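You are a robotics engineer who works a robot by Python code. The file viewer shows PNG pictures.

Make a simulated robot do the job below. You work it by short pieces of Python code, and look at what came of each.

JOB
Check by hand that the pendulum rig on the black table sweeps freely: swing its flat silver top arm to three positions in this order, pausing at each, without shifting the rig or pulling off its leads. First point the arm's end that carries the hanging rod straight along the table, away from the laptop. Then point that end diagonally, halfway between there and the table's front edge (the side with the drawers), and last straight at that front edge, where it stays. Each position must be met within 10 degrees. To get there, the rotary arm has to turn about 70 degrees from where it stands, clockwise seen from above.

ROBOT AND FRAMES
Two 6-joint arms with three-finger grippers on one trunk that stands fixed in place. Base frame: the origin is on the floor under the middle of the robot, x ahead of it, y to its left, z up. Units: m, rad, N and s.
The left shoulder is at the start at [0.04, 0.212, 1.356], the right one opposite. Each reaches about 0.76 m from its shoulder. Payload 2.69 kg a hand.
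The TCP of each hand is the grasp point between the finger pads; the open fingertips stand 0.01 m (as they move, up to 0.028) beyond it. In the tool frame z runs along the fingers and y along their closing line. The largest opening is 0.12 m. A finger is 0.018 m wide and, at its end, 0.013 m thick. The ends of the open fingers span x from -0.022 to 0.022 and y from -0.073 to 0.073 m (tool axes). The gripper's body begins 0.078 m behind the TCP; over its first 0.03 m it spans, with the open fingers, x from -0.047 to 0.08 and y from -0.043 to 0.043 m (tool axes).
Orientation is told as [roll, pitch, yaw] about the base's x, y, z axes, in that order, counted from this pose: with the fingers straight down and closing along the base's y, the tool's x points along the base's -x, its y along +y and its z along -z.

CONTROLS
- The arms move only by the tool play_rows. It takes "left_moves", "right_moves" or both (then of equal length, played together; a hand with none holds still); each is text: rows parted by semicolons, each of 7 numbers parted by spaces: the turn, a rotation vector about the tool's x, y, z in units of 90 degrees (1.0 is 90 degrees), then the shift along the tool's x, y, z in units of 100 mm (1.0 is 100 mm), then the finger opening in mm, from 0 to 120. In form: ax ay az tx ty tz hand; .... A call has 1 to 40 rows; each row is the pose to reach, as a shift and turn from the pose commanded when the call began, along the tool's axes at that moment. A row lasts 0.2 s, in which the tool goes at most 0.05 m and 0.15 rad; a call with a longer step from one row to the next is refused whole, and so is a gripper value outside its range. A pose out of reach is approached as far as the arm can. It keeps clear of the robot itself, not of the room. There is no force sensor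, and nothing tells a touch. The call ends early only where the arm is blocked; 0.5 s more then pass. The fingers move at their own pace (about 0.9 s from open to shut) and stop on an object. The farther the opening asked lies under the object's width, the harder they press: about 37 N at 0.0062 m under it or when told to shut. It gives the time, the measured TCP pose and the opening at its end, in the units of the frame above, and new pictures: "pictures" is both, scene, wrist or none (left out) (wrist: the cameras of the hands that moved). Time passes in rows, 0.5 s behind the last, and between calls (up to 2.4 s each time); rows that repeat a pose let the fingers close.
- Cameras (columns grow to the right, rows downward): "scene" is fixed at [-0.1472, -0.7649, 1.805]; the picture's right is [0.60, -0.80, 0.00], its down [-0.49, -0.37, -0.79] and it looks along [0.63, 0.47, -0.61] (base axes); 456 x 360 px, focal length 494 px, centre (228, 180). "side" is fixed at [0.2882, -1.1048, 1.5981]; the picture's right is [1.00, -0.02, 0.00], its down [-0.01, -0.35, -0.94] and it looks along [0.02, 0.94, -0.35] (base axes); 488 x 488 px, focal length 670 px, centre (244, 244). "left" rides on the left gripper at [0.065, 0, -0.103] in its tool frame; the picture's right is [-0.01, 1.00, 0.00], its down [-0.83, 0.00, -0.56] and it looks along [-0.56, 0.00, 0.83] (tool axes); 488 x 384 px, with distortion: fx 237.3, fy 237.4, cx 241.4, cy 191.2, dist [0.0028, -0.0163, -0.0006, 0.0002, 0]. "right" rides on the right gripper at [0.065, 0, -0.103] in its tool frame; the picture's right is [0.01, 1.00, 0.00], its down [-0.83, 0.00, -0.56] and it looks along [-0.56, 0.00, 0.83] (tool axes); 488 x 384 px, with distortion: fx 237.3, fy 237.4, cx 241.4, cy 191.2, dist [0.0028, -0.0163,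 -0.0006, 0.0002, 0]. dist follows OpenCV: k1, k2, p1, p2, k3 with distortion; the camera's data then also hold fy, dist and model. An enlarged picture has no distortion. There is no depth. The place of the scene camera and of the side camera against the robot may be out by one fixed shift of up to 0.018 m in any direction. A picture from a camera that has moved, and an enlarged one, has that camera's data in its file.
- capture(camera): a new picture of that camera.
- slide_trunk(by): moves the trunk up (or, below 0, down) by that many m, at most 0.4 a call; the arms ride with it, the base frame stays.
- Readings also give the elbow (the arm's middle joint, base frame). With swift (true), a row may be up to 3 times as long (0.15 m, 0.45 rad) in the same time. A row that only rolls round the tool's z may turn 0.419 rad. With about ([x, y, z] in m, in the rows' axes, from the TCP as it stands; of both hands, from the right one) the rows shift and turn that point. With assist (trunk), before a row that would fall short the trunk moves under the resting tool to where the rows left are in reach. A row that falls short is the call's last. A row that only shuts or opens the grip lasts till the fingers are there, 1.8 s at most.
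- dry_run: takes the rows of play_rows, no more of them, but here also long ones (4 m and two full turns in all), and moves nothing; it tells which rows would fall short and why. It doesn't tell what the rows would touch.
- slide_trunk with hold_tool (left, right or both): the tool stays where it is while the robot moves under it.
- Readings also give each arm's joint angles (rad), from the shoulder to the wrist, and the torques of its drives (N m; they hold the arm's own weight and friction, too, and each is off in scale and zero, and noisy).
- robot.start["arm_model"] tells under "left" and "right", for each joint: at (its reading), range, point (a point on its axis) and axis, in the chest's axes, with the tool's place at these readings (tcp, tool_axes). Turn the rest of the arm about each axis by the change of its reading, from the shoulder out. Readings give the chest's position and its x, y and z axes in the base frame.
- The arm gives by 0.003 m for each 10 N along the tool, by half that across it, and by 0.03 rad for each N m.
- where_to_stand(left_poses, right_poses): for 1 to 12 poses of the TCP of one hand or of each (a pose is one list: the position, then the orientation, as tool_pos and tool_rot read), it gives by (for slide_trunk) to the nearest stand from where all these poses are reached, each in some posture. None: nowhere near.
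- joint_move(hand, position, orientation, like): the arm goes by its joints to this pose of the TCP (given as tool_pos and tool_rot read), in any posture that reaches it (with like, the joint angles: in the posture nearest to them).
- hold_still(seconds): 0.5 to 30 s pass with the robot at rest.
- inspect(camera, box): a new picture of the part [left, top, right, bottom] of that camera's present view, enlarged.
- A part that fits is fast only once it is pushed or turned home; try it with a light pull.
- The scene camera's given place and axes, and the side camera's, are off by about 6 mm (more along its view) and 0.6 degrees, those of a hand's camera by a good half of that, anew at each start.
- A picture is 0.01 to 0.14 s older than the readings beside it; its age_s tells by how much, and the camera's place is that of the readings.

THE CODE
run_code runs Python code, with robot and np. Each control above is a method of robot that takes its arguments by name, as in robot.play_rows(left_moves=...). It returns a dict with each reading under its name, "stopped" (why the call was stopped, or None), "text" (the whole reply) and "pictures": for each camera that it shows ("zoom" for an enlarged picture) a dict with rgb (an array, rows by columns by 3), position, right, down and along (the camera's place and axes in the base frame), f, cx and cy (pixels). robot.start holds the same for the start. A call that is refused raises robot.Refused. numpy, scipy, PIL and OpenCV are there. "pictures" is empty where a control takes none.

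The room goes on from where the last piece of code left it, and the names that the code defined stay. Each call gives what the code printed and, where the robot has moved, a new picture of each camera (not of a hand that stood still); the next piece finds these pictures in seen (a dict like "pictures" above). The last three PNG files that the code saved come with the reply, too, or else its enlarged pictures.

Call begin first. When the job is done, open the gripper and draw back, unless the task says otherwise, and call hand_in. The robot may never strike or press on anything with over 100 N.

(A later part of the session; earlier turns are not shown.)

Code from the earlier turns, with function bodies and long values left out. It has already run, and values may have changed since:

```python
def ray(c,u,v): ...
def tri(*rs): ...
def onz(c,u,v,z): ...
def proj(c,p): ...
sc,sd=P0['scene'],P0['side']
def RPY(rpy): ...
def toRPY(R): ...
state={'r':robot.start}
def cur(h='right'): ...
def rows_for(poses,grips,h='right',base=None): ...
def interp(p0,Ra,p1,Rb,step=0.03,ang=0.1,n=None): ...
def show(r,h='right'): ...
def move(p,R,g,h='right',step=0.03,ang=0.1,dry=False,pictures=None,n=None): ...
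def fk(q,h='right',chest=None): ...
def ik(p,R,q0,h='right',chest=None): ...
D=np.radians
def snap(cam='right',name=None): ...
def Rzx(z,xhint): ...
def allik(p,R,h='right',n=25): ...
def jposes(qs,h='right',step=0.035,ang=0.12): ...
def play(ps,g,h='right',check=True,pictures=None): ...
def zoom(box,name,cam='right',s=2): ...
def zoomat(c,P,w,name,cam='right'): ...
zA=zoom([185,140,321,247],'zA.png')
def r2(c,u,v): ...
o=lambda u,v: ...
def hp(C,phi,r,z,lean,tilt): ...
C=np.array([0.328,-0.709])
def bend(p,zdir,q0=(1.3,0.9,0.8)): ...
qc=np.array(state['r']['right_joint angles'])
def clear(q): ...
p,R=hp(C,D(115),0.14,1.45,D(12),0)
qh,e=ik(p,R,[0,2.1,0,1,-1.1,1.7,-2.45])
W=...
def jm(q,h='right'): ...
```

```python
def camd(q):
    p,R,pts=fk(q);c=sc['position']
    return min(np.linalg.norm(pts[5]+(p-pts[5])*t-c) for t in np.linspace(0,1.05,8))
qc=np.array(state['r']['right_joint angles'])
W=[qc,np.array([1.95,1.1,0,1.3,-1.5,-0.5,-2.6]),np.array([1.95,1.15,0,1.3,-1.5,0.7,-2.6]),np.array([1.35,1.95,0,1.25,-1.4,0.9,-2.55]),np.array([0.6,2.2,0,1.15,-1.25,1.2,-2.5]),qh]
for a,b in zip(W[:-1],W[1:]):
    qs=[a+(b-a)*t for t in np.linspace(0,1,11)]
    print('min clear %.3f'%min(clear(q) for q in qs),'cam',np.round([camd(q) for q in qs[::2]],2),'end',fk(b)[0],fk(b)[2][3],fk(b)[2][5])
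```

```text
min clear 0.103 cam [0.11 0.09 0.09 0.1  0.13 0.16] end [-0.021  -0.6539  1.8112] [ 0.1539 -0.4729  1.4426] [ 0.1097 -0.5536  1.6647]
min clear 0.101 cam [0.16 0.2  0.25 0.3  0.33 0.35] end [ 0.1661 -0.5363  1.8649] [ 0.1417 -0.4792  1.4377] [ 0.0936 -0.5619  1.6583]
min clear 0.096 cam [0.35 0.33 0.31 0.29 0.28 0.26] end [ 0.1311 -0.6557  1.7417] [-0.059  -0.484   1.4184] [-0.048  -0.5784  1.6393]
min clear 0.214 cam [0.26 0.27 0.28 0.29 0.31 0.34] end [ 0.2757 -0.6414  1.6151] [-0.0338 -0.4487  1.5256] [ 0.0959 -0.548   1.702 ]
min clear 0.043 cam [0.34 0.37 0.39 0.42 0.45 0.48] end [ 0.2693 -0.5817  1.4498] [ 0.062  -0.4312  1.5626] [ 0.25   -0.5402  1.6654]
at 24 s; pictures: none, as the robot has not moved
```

```python
W=[qc,np.array([1.9,1.0,0,1.15,-1.5,-0.9,-2.6]),np.array([1.95,1.12,0,1.3,-1.5,0.7,-2.6]),np.array([1.35,1.95,0,1.25,-1.4,0.9,-2.55]),np.array([0.6,2.2,0,1.15,-1.25,1.2,-2.5])]
ok=True
for a,b in zip(W[:-1],W[1:]):
    qs=[a+(b-a)*t for t in np.linspace(0,1,11)]
    mc=min(clear(q) for q in qs);cd=[camd(q) for q in qs[::2]]
    print('min clear %.3f'%mc,'cam',np.round(cd,2))
    ok&=mc>0.08 and min(cd)>0.1
if ok:
  for q in W[1:]:
    d=jm(q);print('dev',d)
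    if d>0.15: break
```

```text
min clear 0.102 cam [0.11 0.1  0.11 0.13 0.16 0.19]
min clear 0.102 cam [0.19 0.2  0.24 0.3  0.34 0.35]
min clear 0.094 cam [0.35 0.34 0.32 0.3  0.28 0.26]
min clear 0.214 cam [0.26 0.27 0.28 0.29 0.31 0.34]
t 26.0 pos [0.0385, -0.7111, 1.7406] rot deg [-140.3   62.6  -90.2] gap 0.1199 
 q [1.899, 0.993, 0.0, 1.147, -1.508, -0.904, -2.59] elbow [0.185, -0.4558, 1.4462] tau [5.1, -2.83, 0.04, 2.43, -0.15, 1.58, -0.33] chest [0.0002, -0.0003, 1.3675] stopped None
dev 0.010000000000000231
t 28.8 pos [0.1745, -0.5275, 1.8678] rot deg [ 165.9  -14.8 -113.3] gap 0.1199 
 q [1.944, 1.121, 0.0, 1.307, -1.508, 0.691, -2.592] elbow [0.1514, -0.4755, 1.4385] tau [3.58, -3.1, 0.16, 0.64, 0.2, -0.51, -0.18] chest [0.0004, -0.0001, 1.3675] stopped None
dev 0.009000000000000008
Traceback (most recent call last):
  File "code21", line 11, in <module>
    d=jm(q);print('dev',d)
  File "code19", line 10, in jm
    r=robot.joint_move(hand=h,position=[float(x) for x in p],orientation=[float(x) for x in toRPY(R)],like=[float(x) for x in q]);state['r']=r;show(r,h)
Refused: it found no way there; nothing moved
at 29 s; pictures: scene, right, side
```

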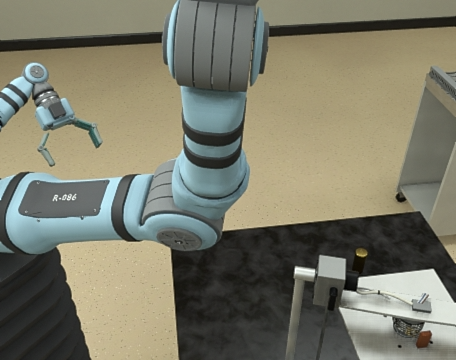

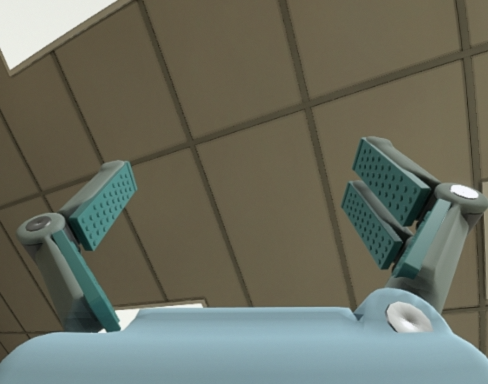

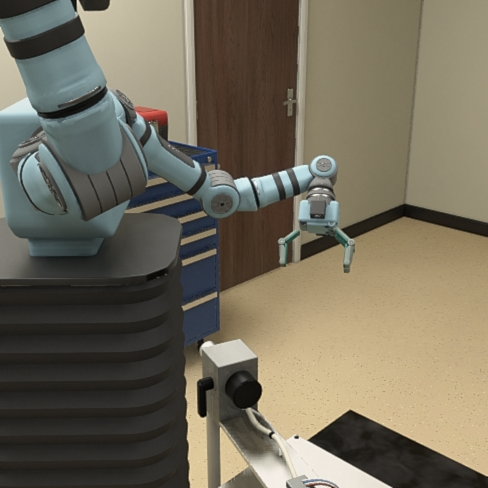

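```python
W=[np.array([1.7,1.42,0,1.25,-1.45,0.8,-2.58]),np.array([1.3,1.72,0,1.2,-1.4,0.9,-2.55]),np.array([0.9,2.0,0,1.15,-1.3,1.0,-2.55])]
for q in W:
    a=np.array(state['r']['right_joint angles']);qs=[a+(q-a)*t for t in np.linspace(0,1,11)]
    print('min clear %.3f'%min(clear(x) for x in qs),'cam %.2f'%min(camd(x) for x in qs),fk(q)[0])
    try: d=jm(q);print('dev',d)
    except robot.Refused as ex: print('refused',ex);break
    if d>0.15: break
```

```text
min clear 0.092 cam 0.33 [ 0.2062 -0.6088  1.7899]
t 30.6 pos [0.2061, -0.6099, 1.7893] rot deg [ 145.5  -19.4 -118.4] gap 0.1199 
 q [1.698, 1.422, 0.0, 1.241, -1.435, 0.798, -2.595] elbow [0.0813, -0.5006, 1.401] tau [1.18, -0.38, -0.08, 2.44, 0.24, -0.82, -0.23] chest [0.0006, -0.0, 1.3675] stopped None
dev 0.015000000000000124
min clear 0.102 cam 0.31 [ 0.2425 -0.6604  1.7044]
t 31.8 pos [0.242, -0.6607, 1.7045] rot deg [ 118.1  -30.1 -118.8] gap 0.1199 
 q [1.288, 1.726, 0.0, 1.192, -1.384, 0.888, -2.559] elbow [0.0029, -0.502, 1.4056] tau [-0.18, 5.64, -0.19, 1.96, 0.41, -1.15, -0.15] chest [-0.0007, 0.0, 1.3666] stopped None
dev 0.016000000000000014
min clear 0.161 cam 0.30 [ 0.2555 -0.6678  1.6587]
t 33.7 pos [0.2547, -0.6682, 1.6592] rot deg [  90.1  -42.5 -110.8] gap 0.1199 
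 q [0.906, 2.002, 0.0, 1.152, -1.306, 1.007, -2.545] elbow [-0.0405, -0.4795, 1.4635] tau [-0.44, 9.79, -0.14, 0.57, 0.46, -1.36, -0.18] chest [-0.0004, -0.0002, 1.3666] stopped None
dev 0.006999999999999895
at 34 s; pictures: scene, right, side
```

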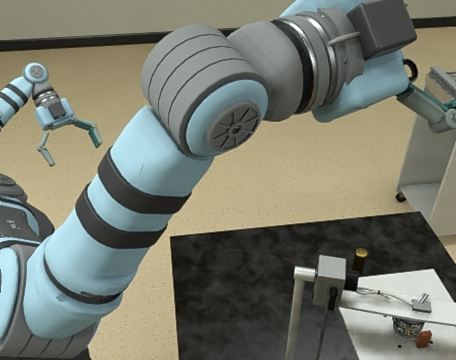

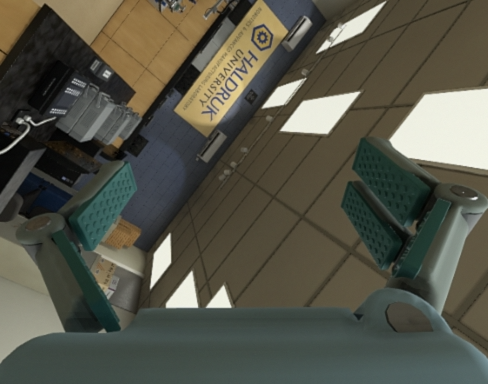

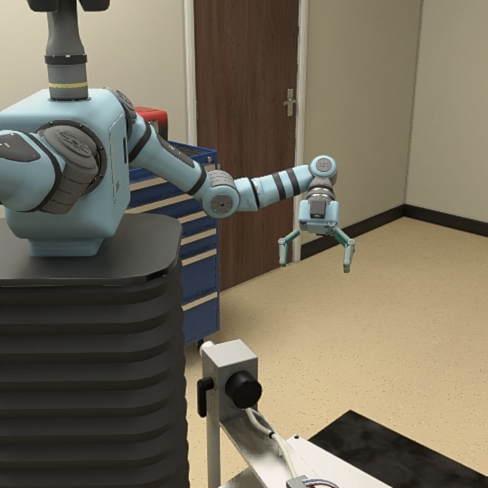

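```python
ps=jposes([[0.5,2.2,0,1.12,-1.22,1.3,-2.5],qh],step=0.03,ang=0.1)
print(len(ps),min(p[2] for p,_ in ps))
r=play(ps,120)
v5=snap(name='v5.png')
zC=zoomat(v5,[0.31,-0.665,1.28],200,'zC.png')
```

```text
16 1.4492674761275963
t 38.1 pos [0.2717, -0.5837, 1.4497] rot deg [ -0.2 -12.1 -64.9] gap 0.1199 
 q [0.016, 2.299, 0.0, 1.021, -1.068, 1.777, -2.478] elbow [0.0672, -0.4333, 1.5627] tau [4.35, 12.15, -0.06, -3.02, -0.05, -0.25, -0.18] chest [-0.0004, -0.0005, 1.3666] stopped None
at 38 s; pictures: scene, right, side, v5.png, zC.png
```

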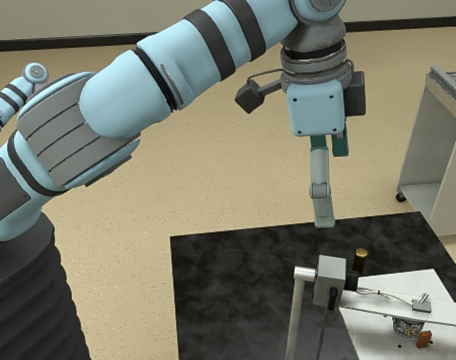

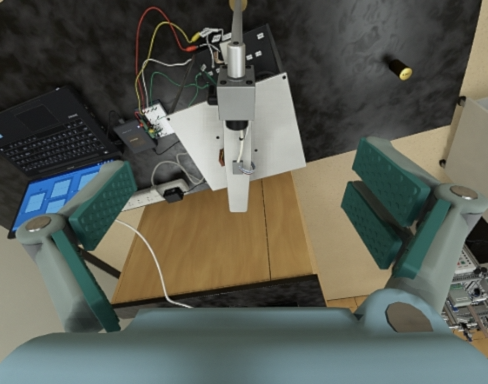

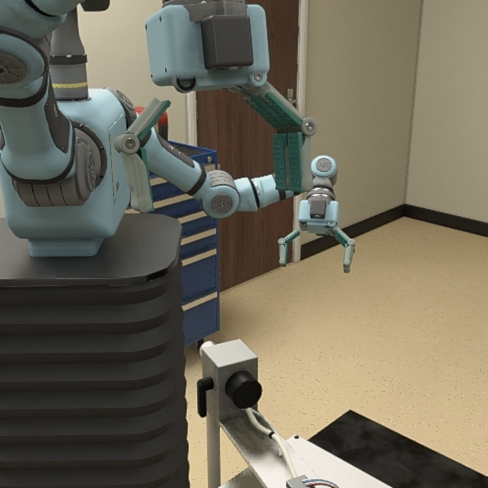

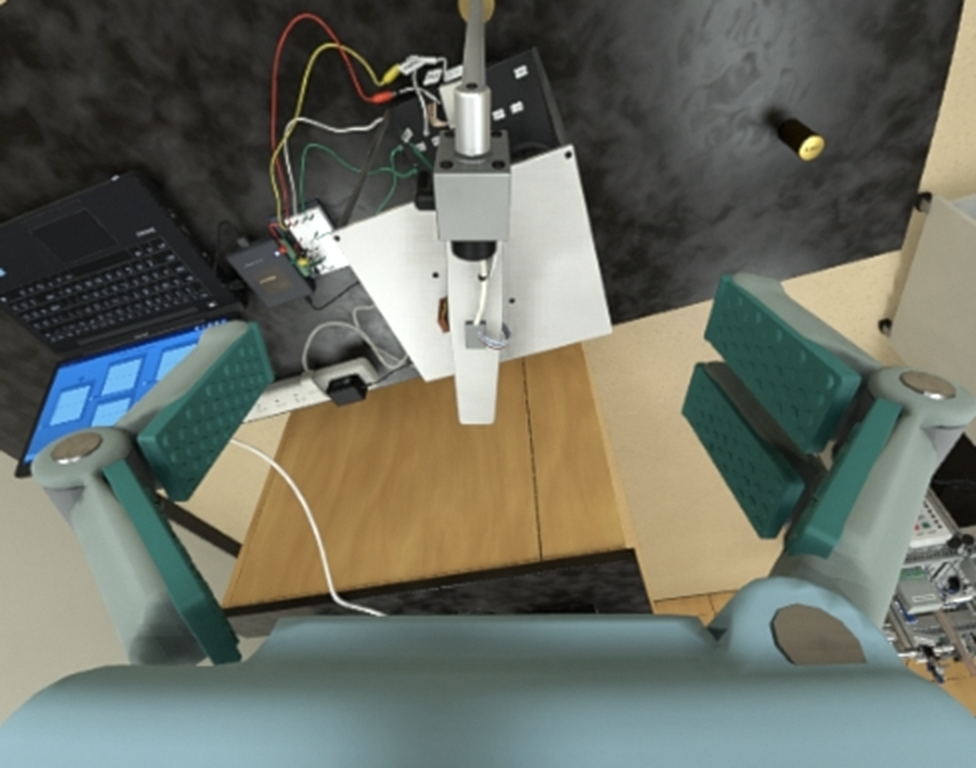

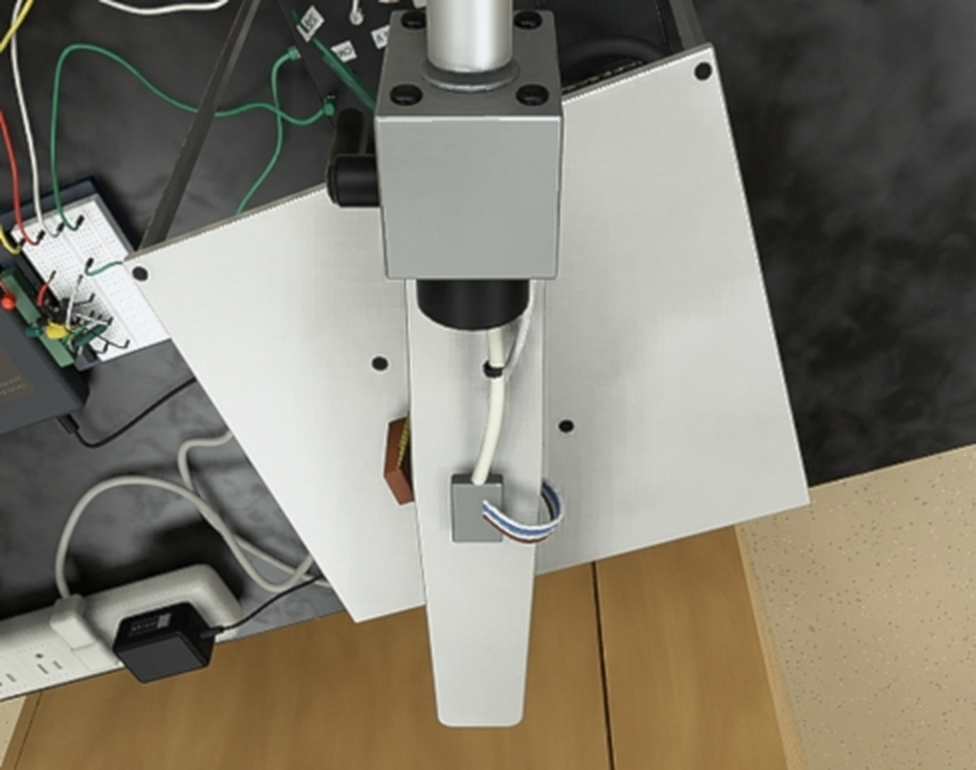

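```python
p,R=hp(C,D(90),0.13,1.43,D(8),D(0))
print(ik(p,R,state['r']['right_joint angles']))
ps=interp(*cur(),p,R,step=0.02,ang=0.07);ps+=[ps[-1]]*2
r=play(ps,60)
v6=snap(name='v6.png')
zD=zoomat(v6,[0.315,-0.66,1.28],220,'zD.png')
```

```text
(array([-0.4443,  2.4159,  0.    ,  0.6002, -0.8005,  1.8083, -2.2181]), np.float64(1.8246843606594402e-11))
t 40.3 pos [0.3265, -0.5775, 1.4286] rot deg [  0.1  -8.2 -89.8] gap 0.0599 
 q [-0.41, 2.407, 0.0, 0.653, -0.82, 1.791, -2.199] elbow [0.151, -0.4071, 1.5577] tau [7.67, 10.88, -0.03, -3.54, -0.08, -0.12, -0.18] chest [-0.001, -0.0005, 1.3666] stopped None
at 40 s; pictures: scene, right, side, v6.png, zD.png
```

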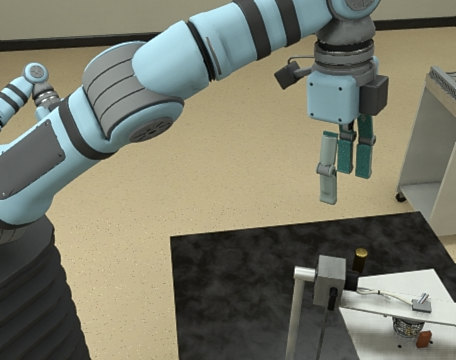

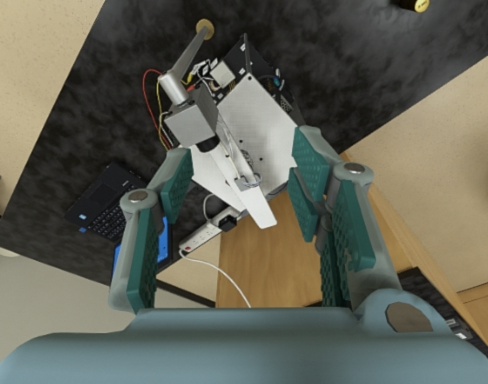

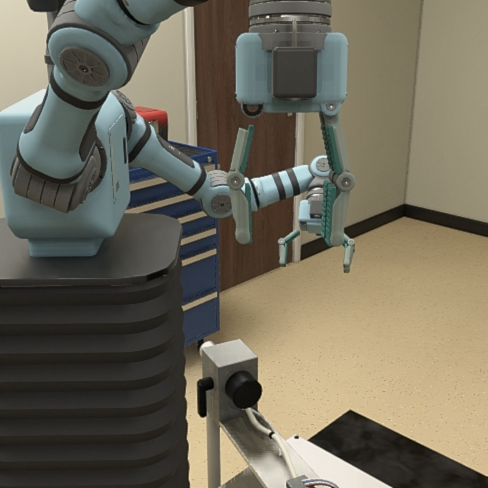

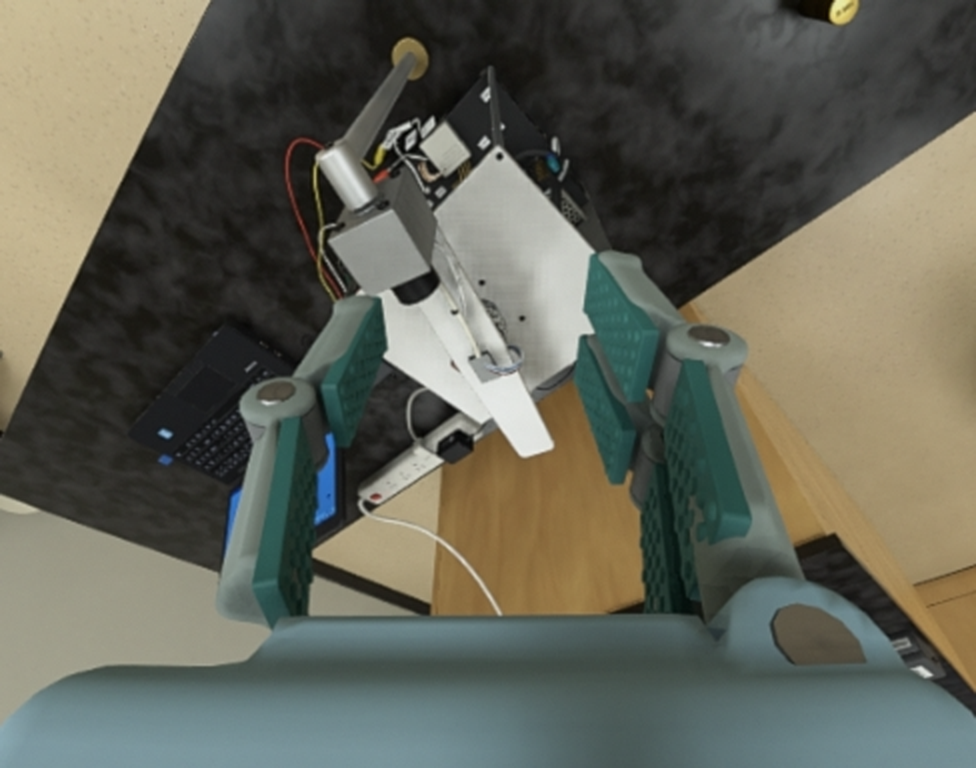

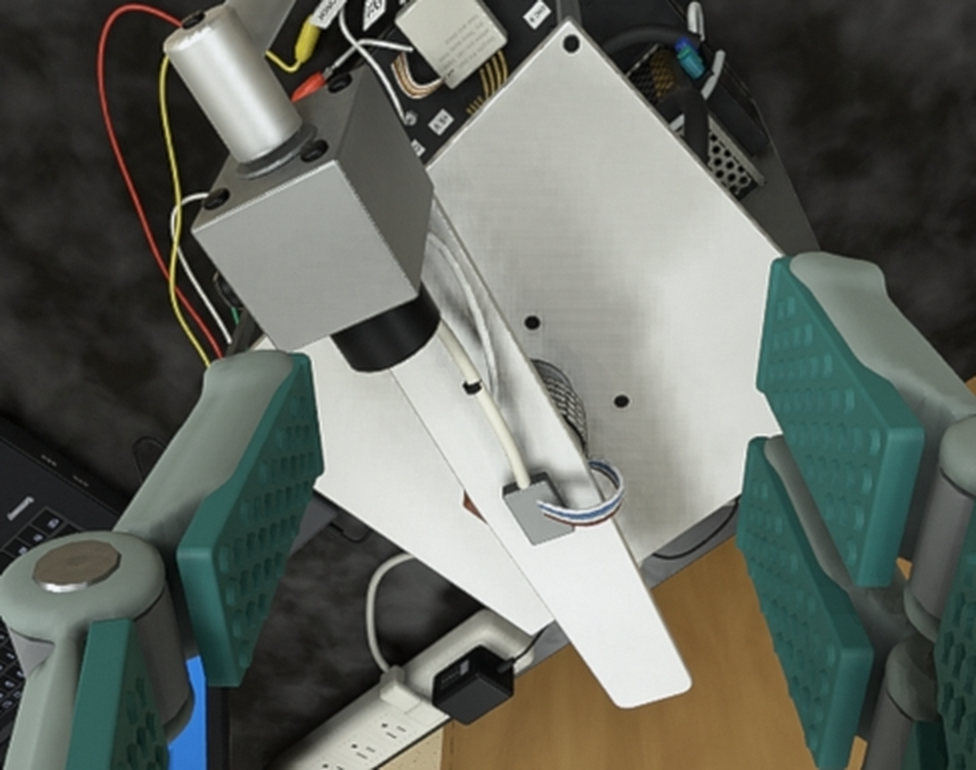

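```python
obs={'A1':[(zA,638,423),(zC,556,278),(zD,417,295)],'A2':[(zA,741,354),(zC,387,277),(zD,280,351)],'A3':[(zA,837,433),(zC,375,116),(zD,192,231)],'A4':[(zA,736,506),(zC,561,116),(zD,335,160)],
'screwN':[(zA,508,721),(zC,703,71),(zD,571,43)],'screwW':[(zA,756,326),(zC,140,274)],'holeE':[(zA,344,416),(zC,566,426),(zD,621,401)],'holeN':[(zA,463,473),(zD,532,322)],'tie':[(zA,539,377),(zC,493,370),(zD,472,387)],
'cornerE':[(zA,51,493),(zC,809,503)],'cornerS':[(zA,355,154),(zC,356,622)],'tail':[(zA,223,103),(zC,480,726),(zD,655,700)]}
G={}
for k,v in obs.items():
    G[k],e=tri(*[r2(*o) for o in v]);print(k,G[k],np.round(e,4))
B=np.mean([G[k] for k in ('A1','A2','A3','A4')],0);print('block',B)
o=lambda c,u,v,z:(lambda o,d:o+d*(z-o[2])/d[2])(*r2(c,u,v))
hW=o(zC,379,363,G['holeE'][2]);print('holeW',hW,'pivot',(hW+G['holeE'])/2)
print('lever',o(zC,378,155,B[2]-0.021),o(zC,378,206,B[2]-0.021),o(zC,328,180,B[2]-0.021))
# fingertips in tool frame
p,R=cur()
def tooly(c,u,v,y):
    o_,d=r2(c,u,v);o_=R.T@(o_-p);d=R.T@d;return o_+d*(y-o_[1])/d[1]
print('single',tooly(zD,308,355,-0.03),tooly(zD,324,470,-0.03),'two',tooly(zD,772,262,0.03),tooly(zD,757,386,0.03),tooly(zD,750,440,0.03),tooly(zD,737,545,0.03))
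ze=zoom([215,160,365,260],'ze.png','side');zf=zoom([300,120,390,215],'zf.png','scene')
```

```text
A1 [ 0.3001 -0.6125  1.3159] [0.0005 0.0004 0.0006]
A2 [ 0.2679 -0.6266  1.3171] [0.0009 0.0004 0.0013]
A3 [ 0.2538 -0.5976  1.3162] [0.0009 0.0007 0.0013]
A4 [ 0.2856 -0.5827  1.3159] [0.0006 0.0007 0.0008]
screwN [ 0.3353 -0.5891  1.2201] [0.0006 0.0007 0.0005]
screwW [ 0.2146 -0.7088  1.2239] [0.0004 0.0004]
holeE [ 0.3562 -0.7056  1.2201] [0.0014 0.0007 0.001 ]
holeN [ 0.3261 -0.6709  1.2269] [0.0006 0.0006]
tie [ 0.3086 -0.6613  1.2785] [0.001  0.0007 0.001 ]
cornerE [ 0.451  -0.6997  1.218 ] [0.0009 0.0009]
cornerS [ 0.3254 -0.8249  1.2203] [0.0012 0.0012]
tail [ 0.3735 -0.8113  1.2654] [0.0019 0.0006 0.0013]
block [ 0.2769 -0.6048  1.3163]
holeW [ 0.2903 -0.7089  1.2201] pivot [ 0.3232 -0.7073  1.2201]
lever [ 0.2585 -0.613   1.2953] [ 0.2626 -0.6236  1.2953] [ 0.2508 -0.6227  1.2953]
single [ 0.0083 -0.03    0.0236] [-0.0094 -0.03    0.0247] two [0.0186 0.03   0.0306] [0.0015 0.03   0.0296] [-0.0068  0.03    0.0294] [-0.0243  0.03    0.0287]
at 40 s; pictures: ze.png, zf.png
```

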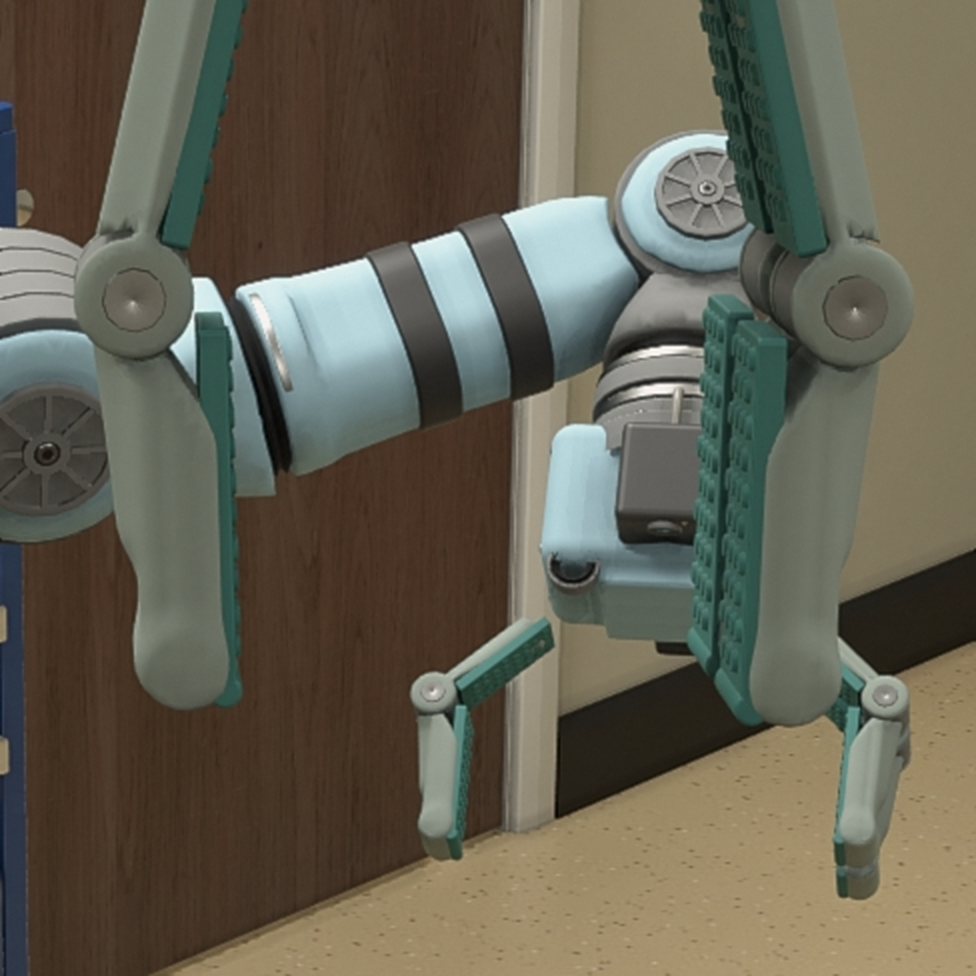

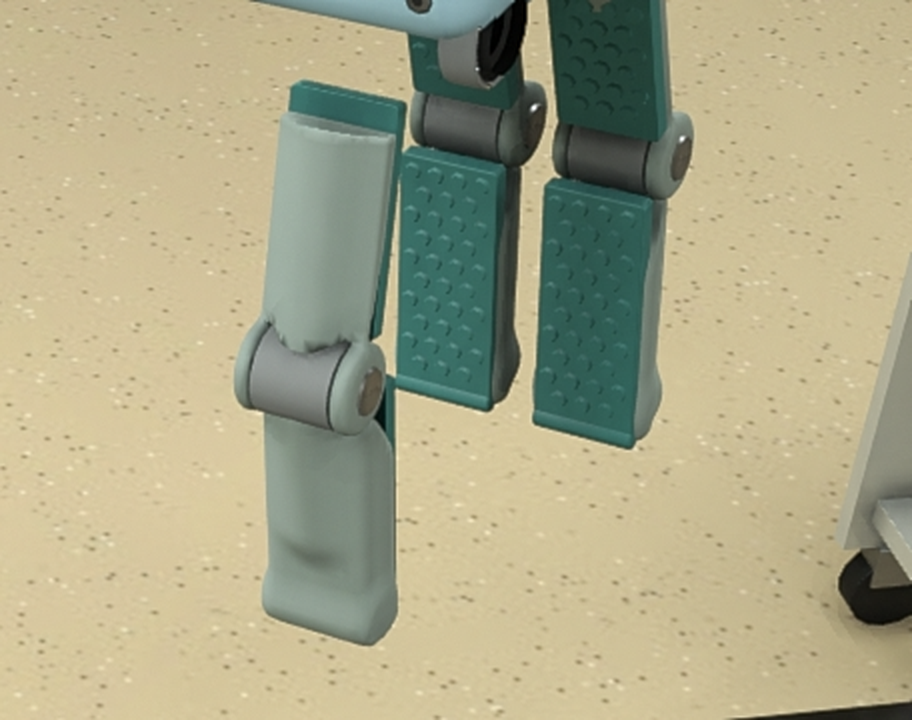

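```python
C=np.array([0.3235,-0.7073]);ZT=1.3163;TIP=0.027;HW=0.0175
def tilt_of(ph): return float(np.clip((88-ph)/43*15,0,16))
def cage(ph,gap=0.042,side='near',depth=0.009,off=0.0,rr=0.123,lean=2.0,tilt=None):
    """pose with the near (CCW) or far (CW) fingertip at given depth; off = air between that pad and the block"""
    t=D(tilt_of(ph) if tilt is None else tilt)
    _,R=hp(C,D(ph),rr,0,D(lean),t)
    er=np.array([np.cos(D(ph)),np.sin(D(ph)),0]);et=np.array([er[1],-er[0],0])
    base=np.array([C[0],C[1],ZT-depth])+rr*er
    if side=='near':
        tip=base-(HW+off)*et;p=tip-R@np.array([0,-gap/2,TIP])
    else:
        tip=base+(HW+off+max(depth,0)*np.tan(t))*et;p=tip-R@np.array([0,gap/2,TIP])
    return p,R
q=np.array(state['r']['right_joint angles'])
for ph in (114,100,90,80,70,60,50,45,42):
    p,R=cage(ph);q,e=ik(p,R,q);print(ph,p,q.round(2),round(e,4))
for ph in (45,60,90,135,138):
    p,R=cage(ph,0.062,'far');q,e=ik(p,R,q);print('far',ph,p,q.round(2),round(e,4))
p,R=cage(114.3,0.05,'near',-0.02,0.0075)
ps=interp(*cur(),p,R,step=0.012,ang=0.05);ps+=[ps[-1]]*2
r=play(ps,50)
v7=snap(name='v7.png')
zoom([280,200,400,320],'zs.png','scene');zoom([165,280,305,420],'zd.png','side')
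```

```text
114 [ 0.2763 -0.5926  1.3343] [-0.01  2.04  0.    1.14 -1.16  1.73 -2.38] 0.0
100 [ 0.3054 -0.5846  1.3343] [-0.21  2.15  0.    1.05 -1.    1.64 -2.18] 0.0
90 [ 0.327  -0.5834  1.3343] [-0.36  2.22  0.    0.94 -0.87  1.61 -2.06] 0.0
80 [ 0.3472 -0.5856  1.3353] [-0.44  2.26  0.    0.86 -0.79  1.57 -1.93] 0.0
70 [ 0.3663 -0.5909  1.3364] [-0.5   2.28  0.    0.8  -0.74  1.51 -1.78] 0.0
60 [ 0.3843 -0.5992  1.3375] [-0.56  2.31  0.    0.74 -0.71  1.46 -1.63] 0.0
50 [ 0.4008 -0.6102  1.3384] [-0.64  2.34  0.    0.67 -0.68  1.41 -1.48] 0.0
45 [ 0.4083 -0.6166  1.3388] [-0.68  2.35  0.    0.61 -0.66  1.4  -1.41] 0.0
42 [ 0.4125 -0.6207  1.339 ] [-0.72  2.36  0.    0.57 -0.65  1.4  -1.37] 0.0
far 45 [ 0.3989 -0.6078  1.3253] [-0.54  2.3   0.    0.86 -0.8   1.31 -1.28] 0.0
far 60 [ 0.3714 -0.5921  1.3286] [-0.42  2.25  0.    0.94 -0.83  1.41 -1.52] 0.0
far 90 [ 0.31   -0.5834  1.3343] [-0.24  2.17  0.    1.03 -0.97  1.63 -2.01] 0.0
far 135 [ 0.2263 -0.6292  1.3343] [ 0.25  1.89  0.    1.06 -1.42  1.91 -2.88] 0.0
far 138 [ 0.2224 -0.6344  1.3343] [ 0.25  1.89  0.    1.03 -1.43  1.91 -2.96] 0.0
t 42.9 pos [0.2722, -0.5946, 1.3635] rot deg [  0.1  -2.  -65.8] gap 0.0501 
 q [-0.047, 2.117, 0.0, 1.03, -1.089, 1.773, -2.466] elbow [0.0768, -0.4636, 1.5202] tau [4.24, 14.78, 0.11, -2.43, 0.14, 0.02, -0.34] chest [-0.0006, -0.0004, 1.3666] stopped None
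at 43 s; pictures: scene, right, side, v7.png, zs.png, zd.png
```

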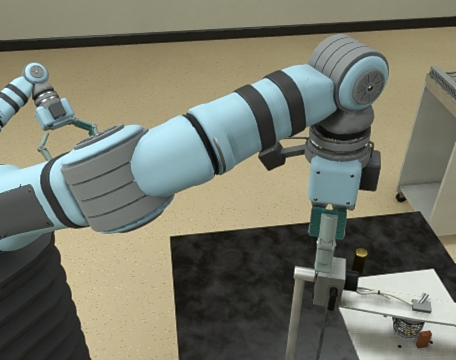

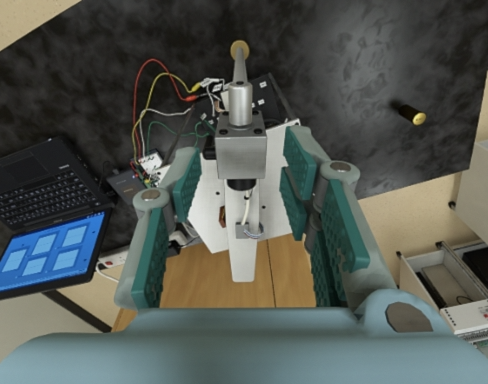

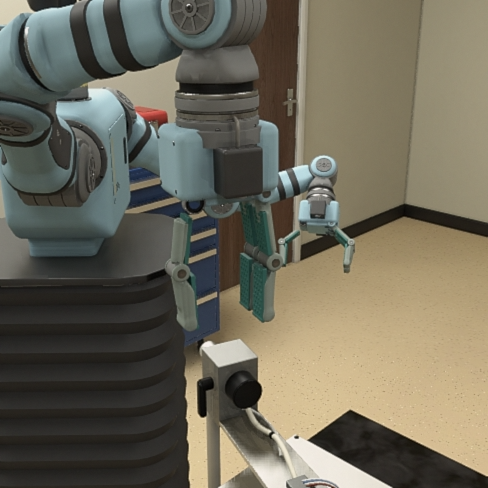

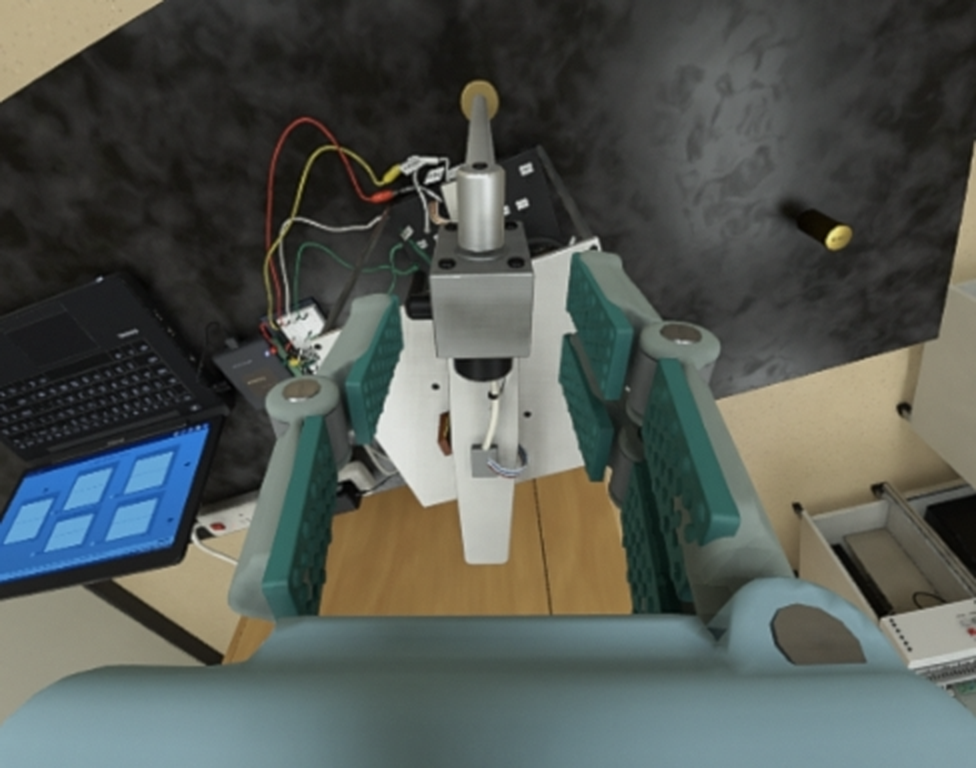

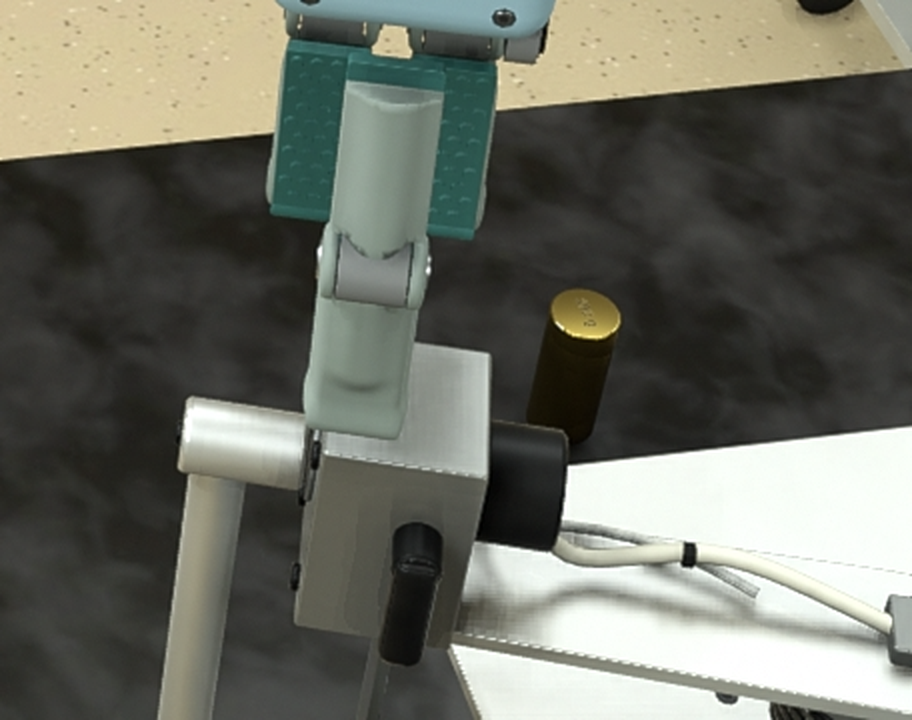

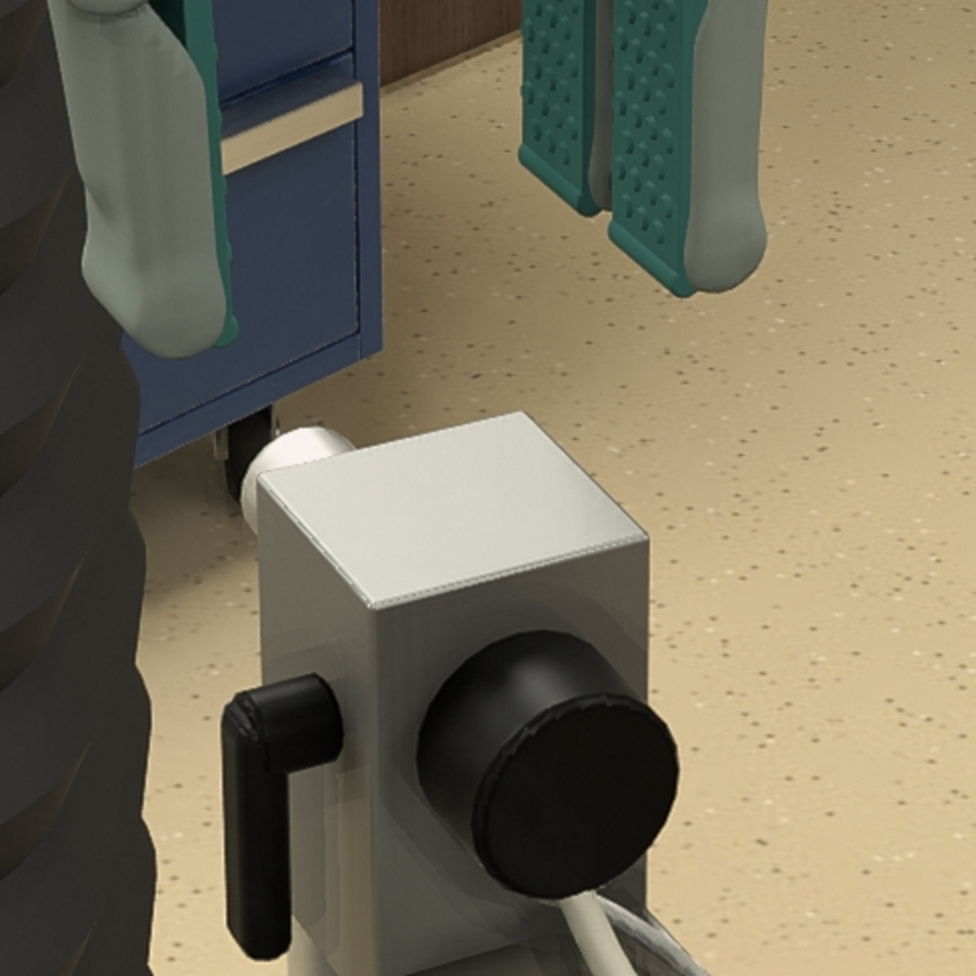

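```python
p,R=cage(114.3,0.05,'near',0.008,0.0075)
ps=interp(*cur(),p,R,step=0.004);ps+=[ps[-1]]*2
r=play(ps,50)
v8=snap()
zoomat(v8,B,150,'zw.png')
zoom([280,200,400,320],'zs.png','scene');zoom([165,280,305,420],'zd.png','side')
```

```text
t 44.9 pos [0.272, -0.5955, 1.3358] rot deg [  0.1  -2.  -65.8] gap 0.0501 
 q [0.021, 2.026, 0.0, 1.134, -1.183, 1.751, -2.395] elbow [0.0653, -0.4747, 1.496] tau [4.29, 14.93, 0.14, -1.91, 0.11, 0.12, -0.13] chest [-0.0005, -0.0007, 1.3663] stopped None
at 45 s; pictures: scene, right, side, zw.png, zs.png, zd.png
```

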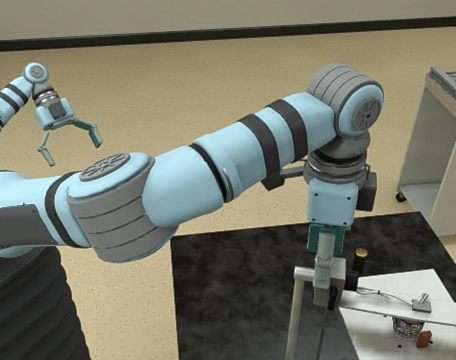

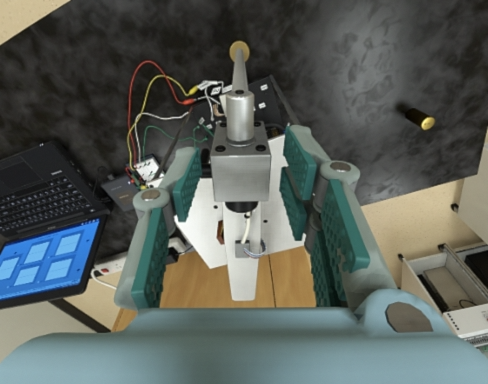

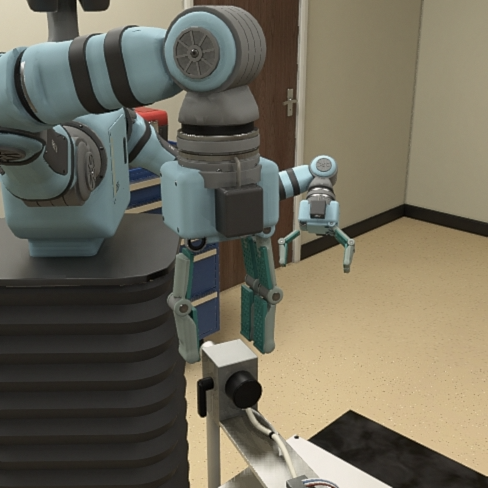

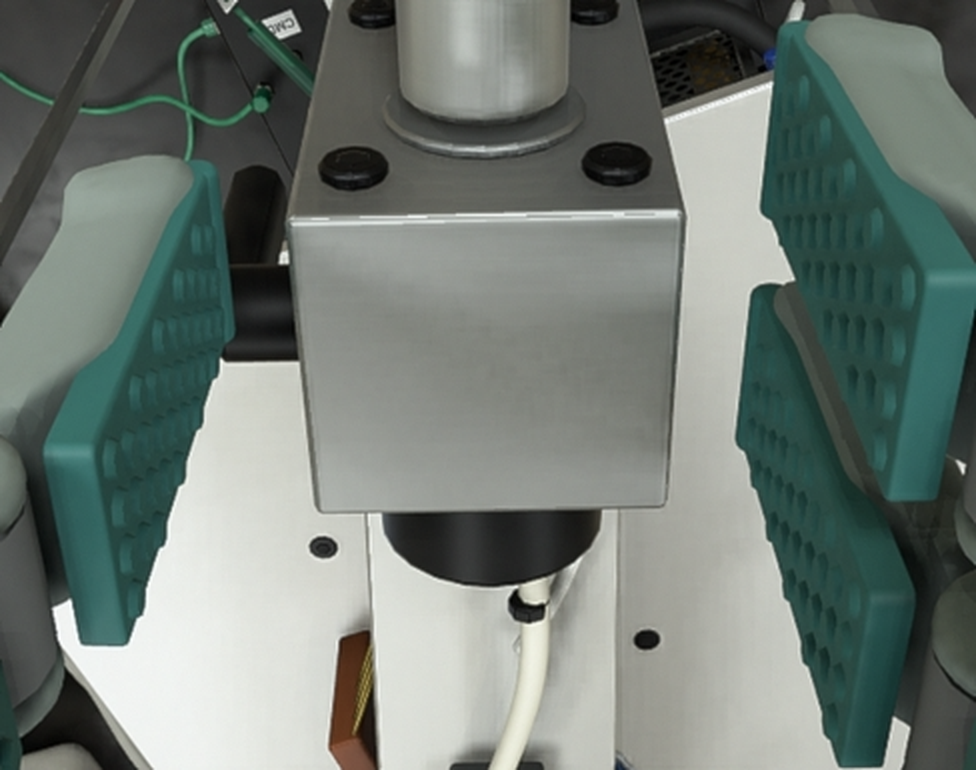

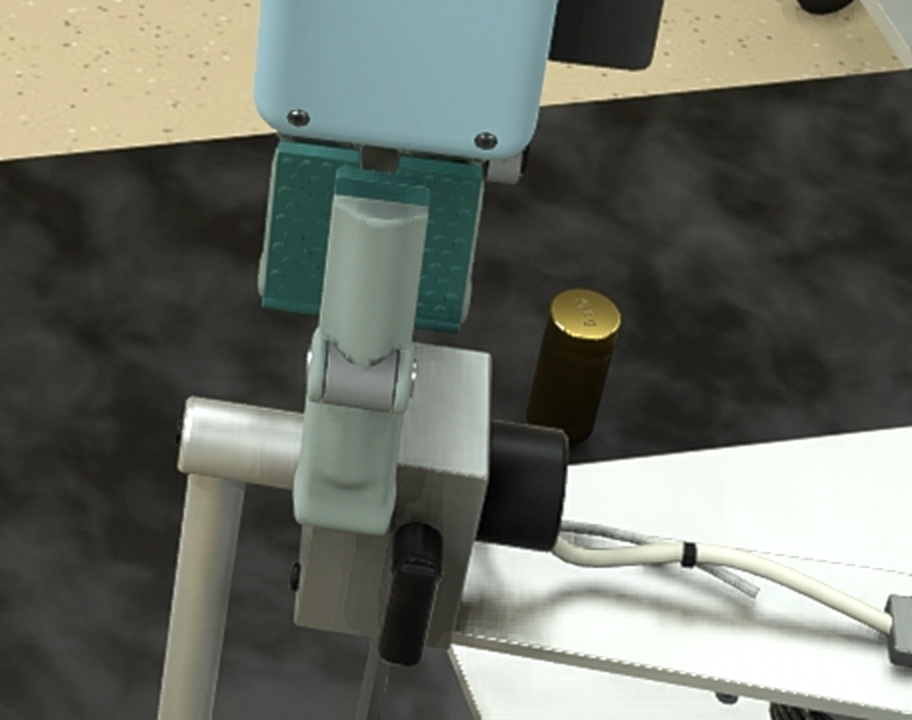

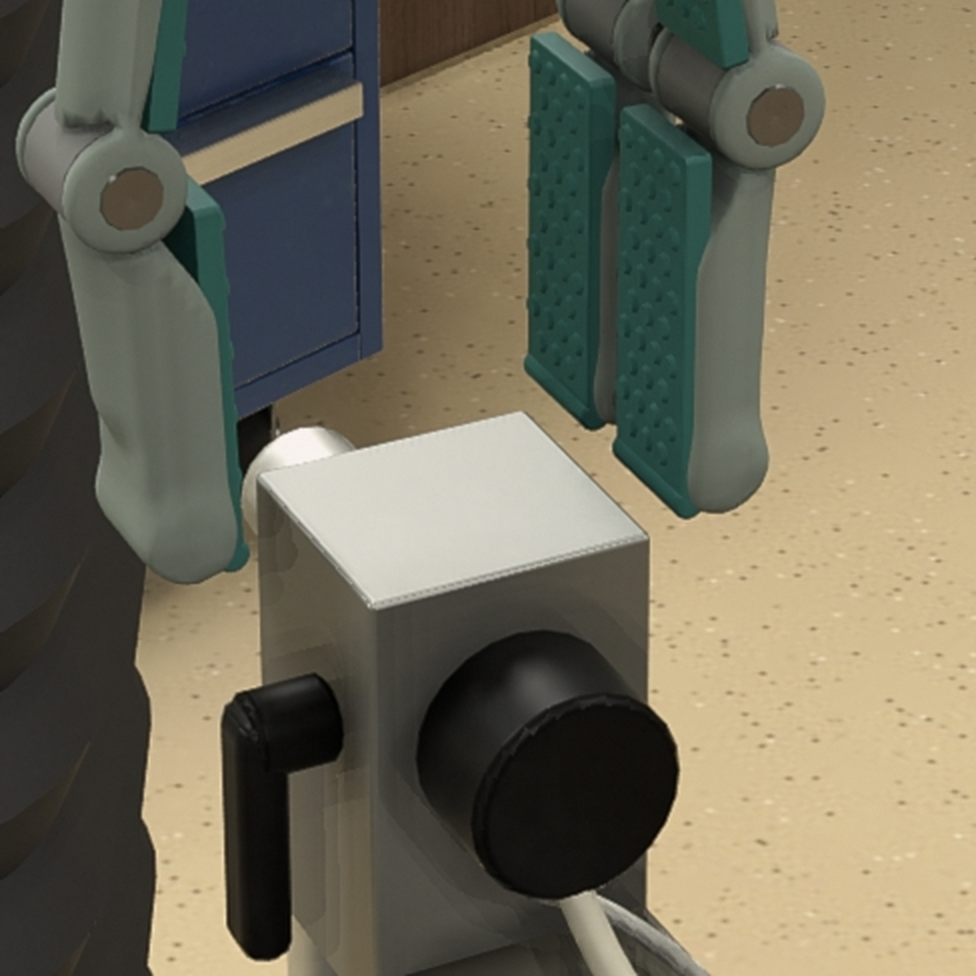

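```python
a=zoom([280,200,400,320],None,'scene');b=zoom([165,280,305,420],None,'side')
er=np.array([np.cos(D(114.3)),np.sin(D(114.3)),0]);et=np.array([er[1],-er[0],0]);M=np.array([er,et,[0,0,1]])
T={k:tri(r2(a,*u),r2(b,*v)) for k,(u,v) in {'A1':((490,353),(649,537)),'A2':((486,477),(375,606)),'farInner':((459,331),(690,518)),'farOuter':((264,306),(528,370)),'levertop':((417,527),(318,675))}.items()}
for k,v in T.items(): print(k,M@(v[0]-T['A1'][0]),np.round(v[1],4))
print('block from wrist now',tri(r2(zA,638,423),ray(v8,*proj(v8,G['A1']))), proj(v8,G['A1']),proj(v8,G['A2']),proj(v8,G['A3']),proj(v8,G['A4']))
zz=zoomat(v8,B,150,None)
print([proj(zz,G[k])*2+0.5 for k in ('A1','A2','A3','A4')])
```

```text
A1 [0. 0. 0.] [0.001 0.001]
A2 [-0.0003 -0.0356 -0.0003] [0.0007 0.0007]
farInner [ 0.0066  0.0088 -0.0032] [0.0008 0.0008]
farOuter [ 0.0502  0.0078 -0.0039] [0.0009 0.0009]
levertop [ 0.0121 -0.0382 -0.0161] [0.0003 0.0003]
block from wrist now (array([ 0.2999, -0.6124,  1.3164]), [0.000208039700745196, 0.00020803970074504798]) [269.3513 203.199 ] [214.7705 203.8109] [209.6398 158.2096] [271.8676 157.248 ]
[array([672.8852, 523.3219]), array([317.8846, 527.3071]), array([284.5605, 230.8967]), array([689.1898, 224.6702])]
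at 45 s; pictures: 084_zoom.png, 085_zoom.png, 086_zoom.png
```

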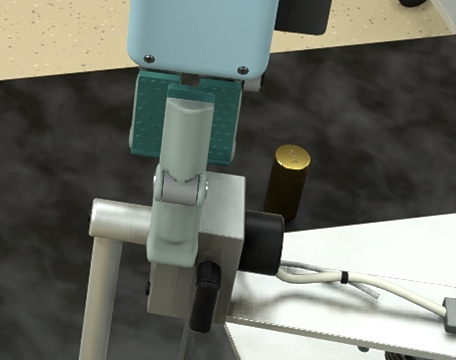

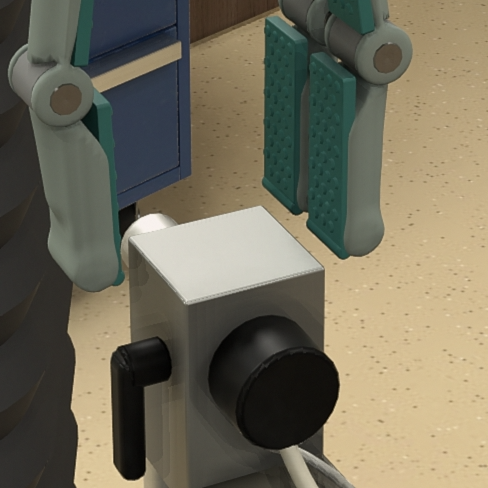

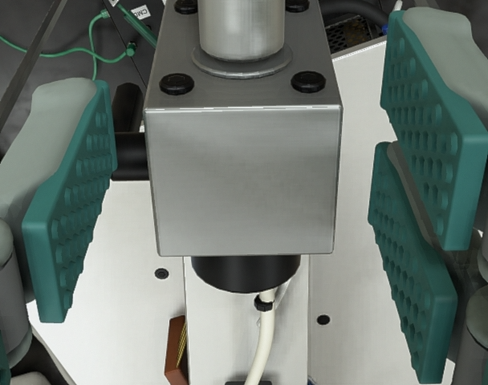

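```python
ZT=1.312;HW=0.018
ref_s=zoom([336,255,456,360],None,'scene')
p,R=cage(114.5,0.043,'near',0.009,0.0035)
ps=interp(*cur(),p,R,n=4);ps+=[ps[-1]]*2
ps+=[cage(114.5,0.043,'near',0.009,o) for o in (0.0025,0.0015,0.0008,0)]
ps+=[cage(ph,0.043,'near',0.009,0) for ph in np.arange(114,107.9,-0.5)]
r=play(ps,43)
v9=snap()
zoomat(v9,B,190,'zw.png')
zoom([280,220,456,360],'zs.png','scene');zoom([165,300,353,488],'zd.png','side')
```

```text
t 49.7 pos [0.2886, -0.5889, 1.3299] rot deg [ -0.2  -1.7 -71.8] gap 0.0429 
 q [-0.084, 2.075, 0.0, 1.122, -1.101, 1.688, -2.285] elbow [0.0791, -0.4708, 1.5064] tau [4.95, 13.95, 0.17, -3.15, 0.13, 0.1, -0.25] chest [-0.0004, -0.0006, 1.3663] stopped None
at 50 s; pictures: scene, right, side, zw.png, zs.png, zd.png
```

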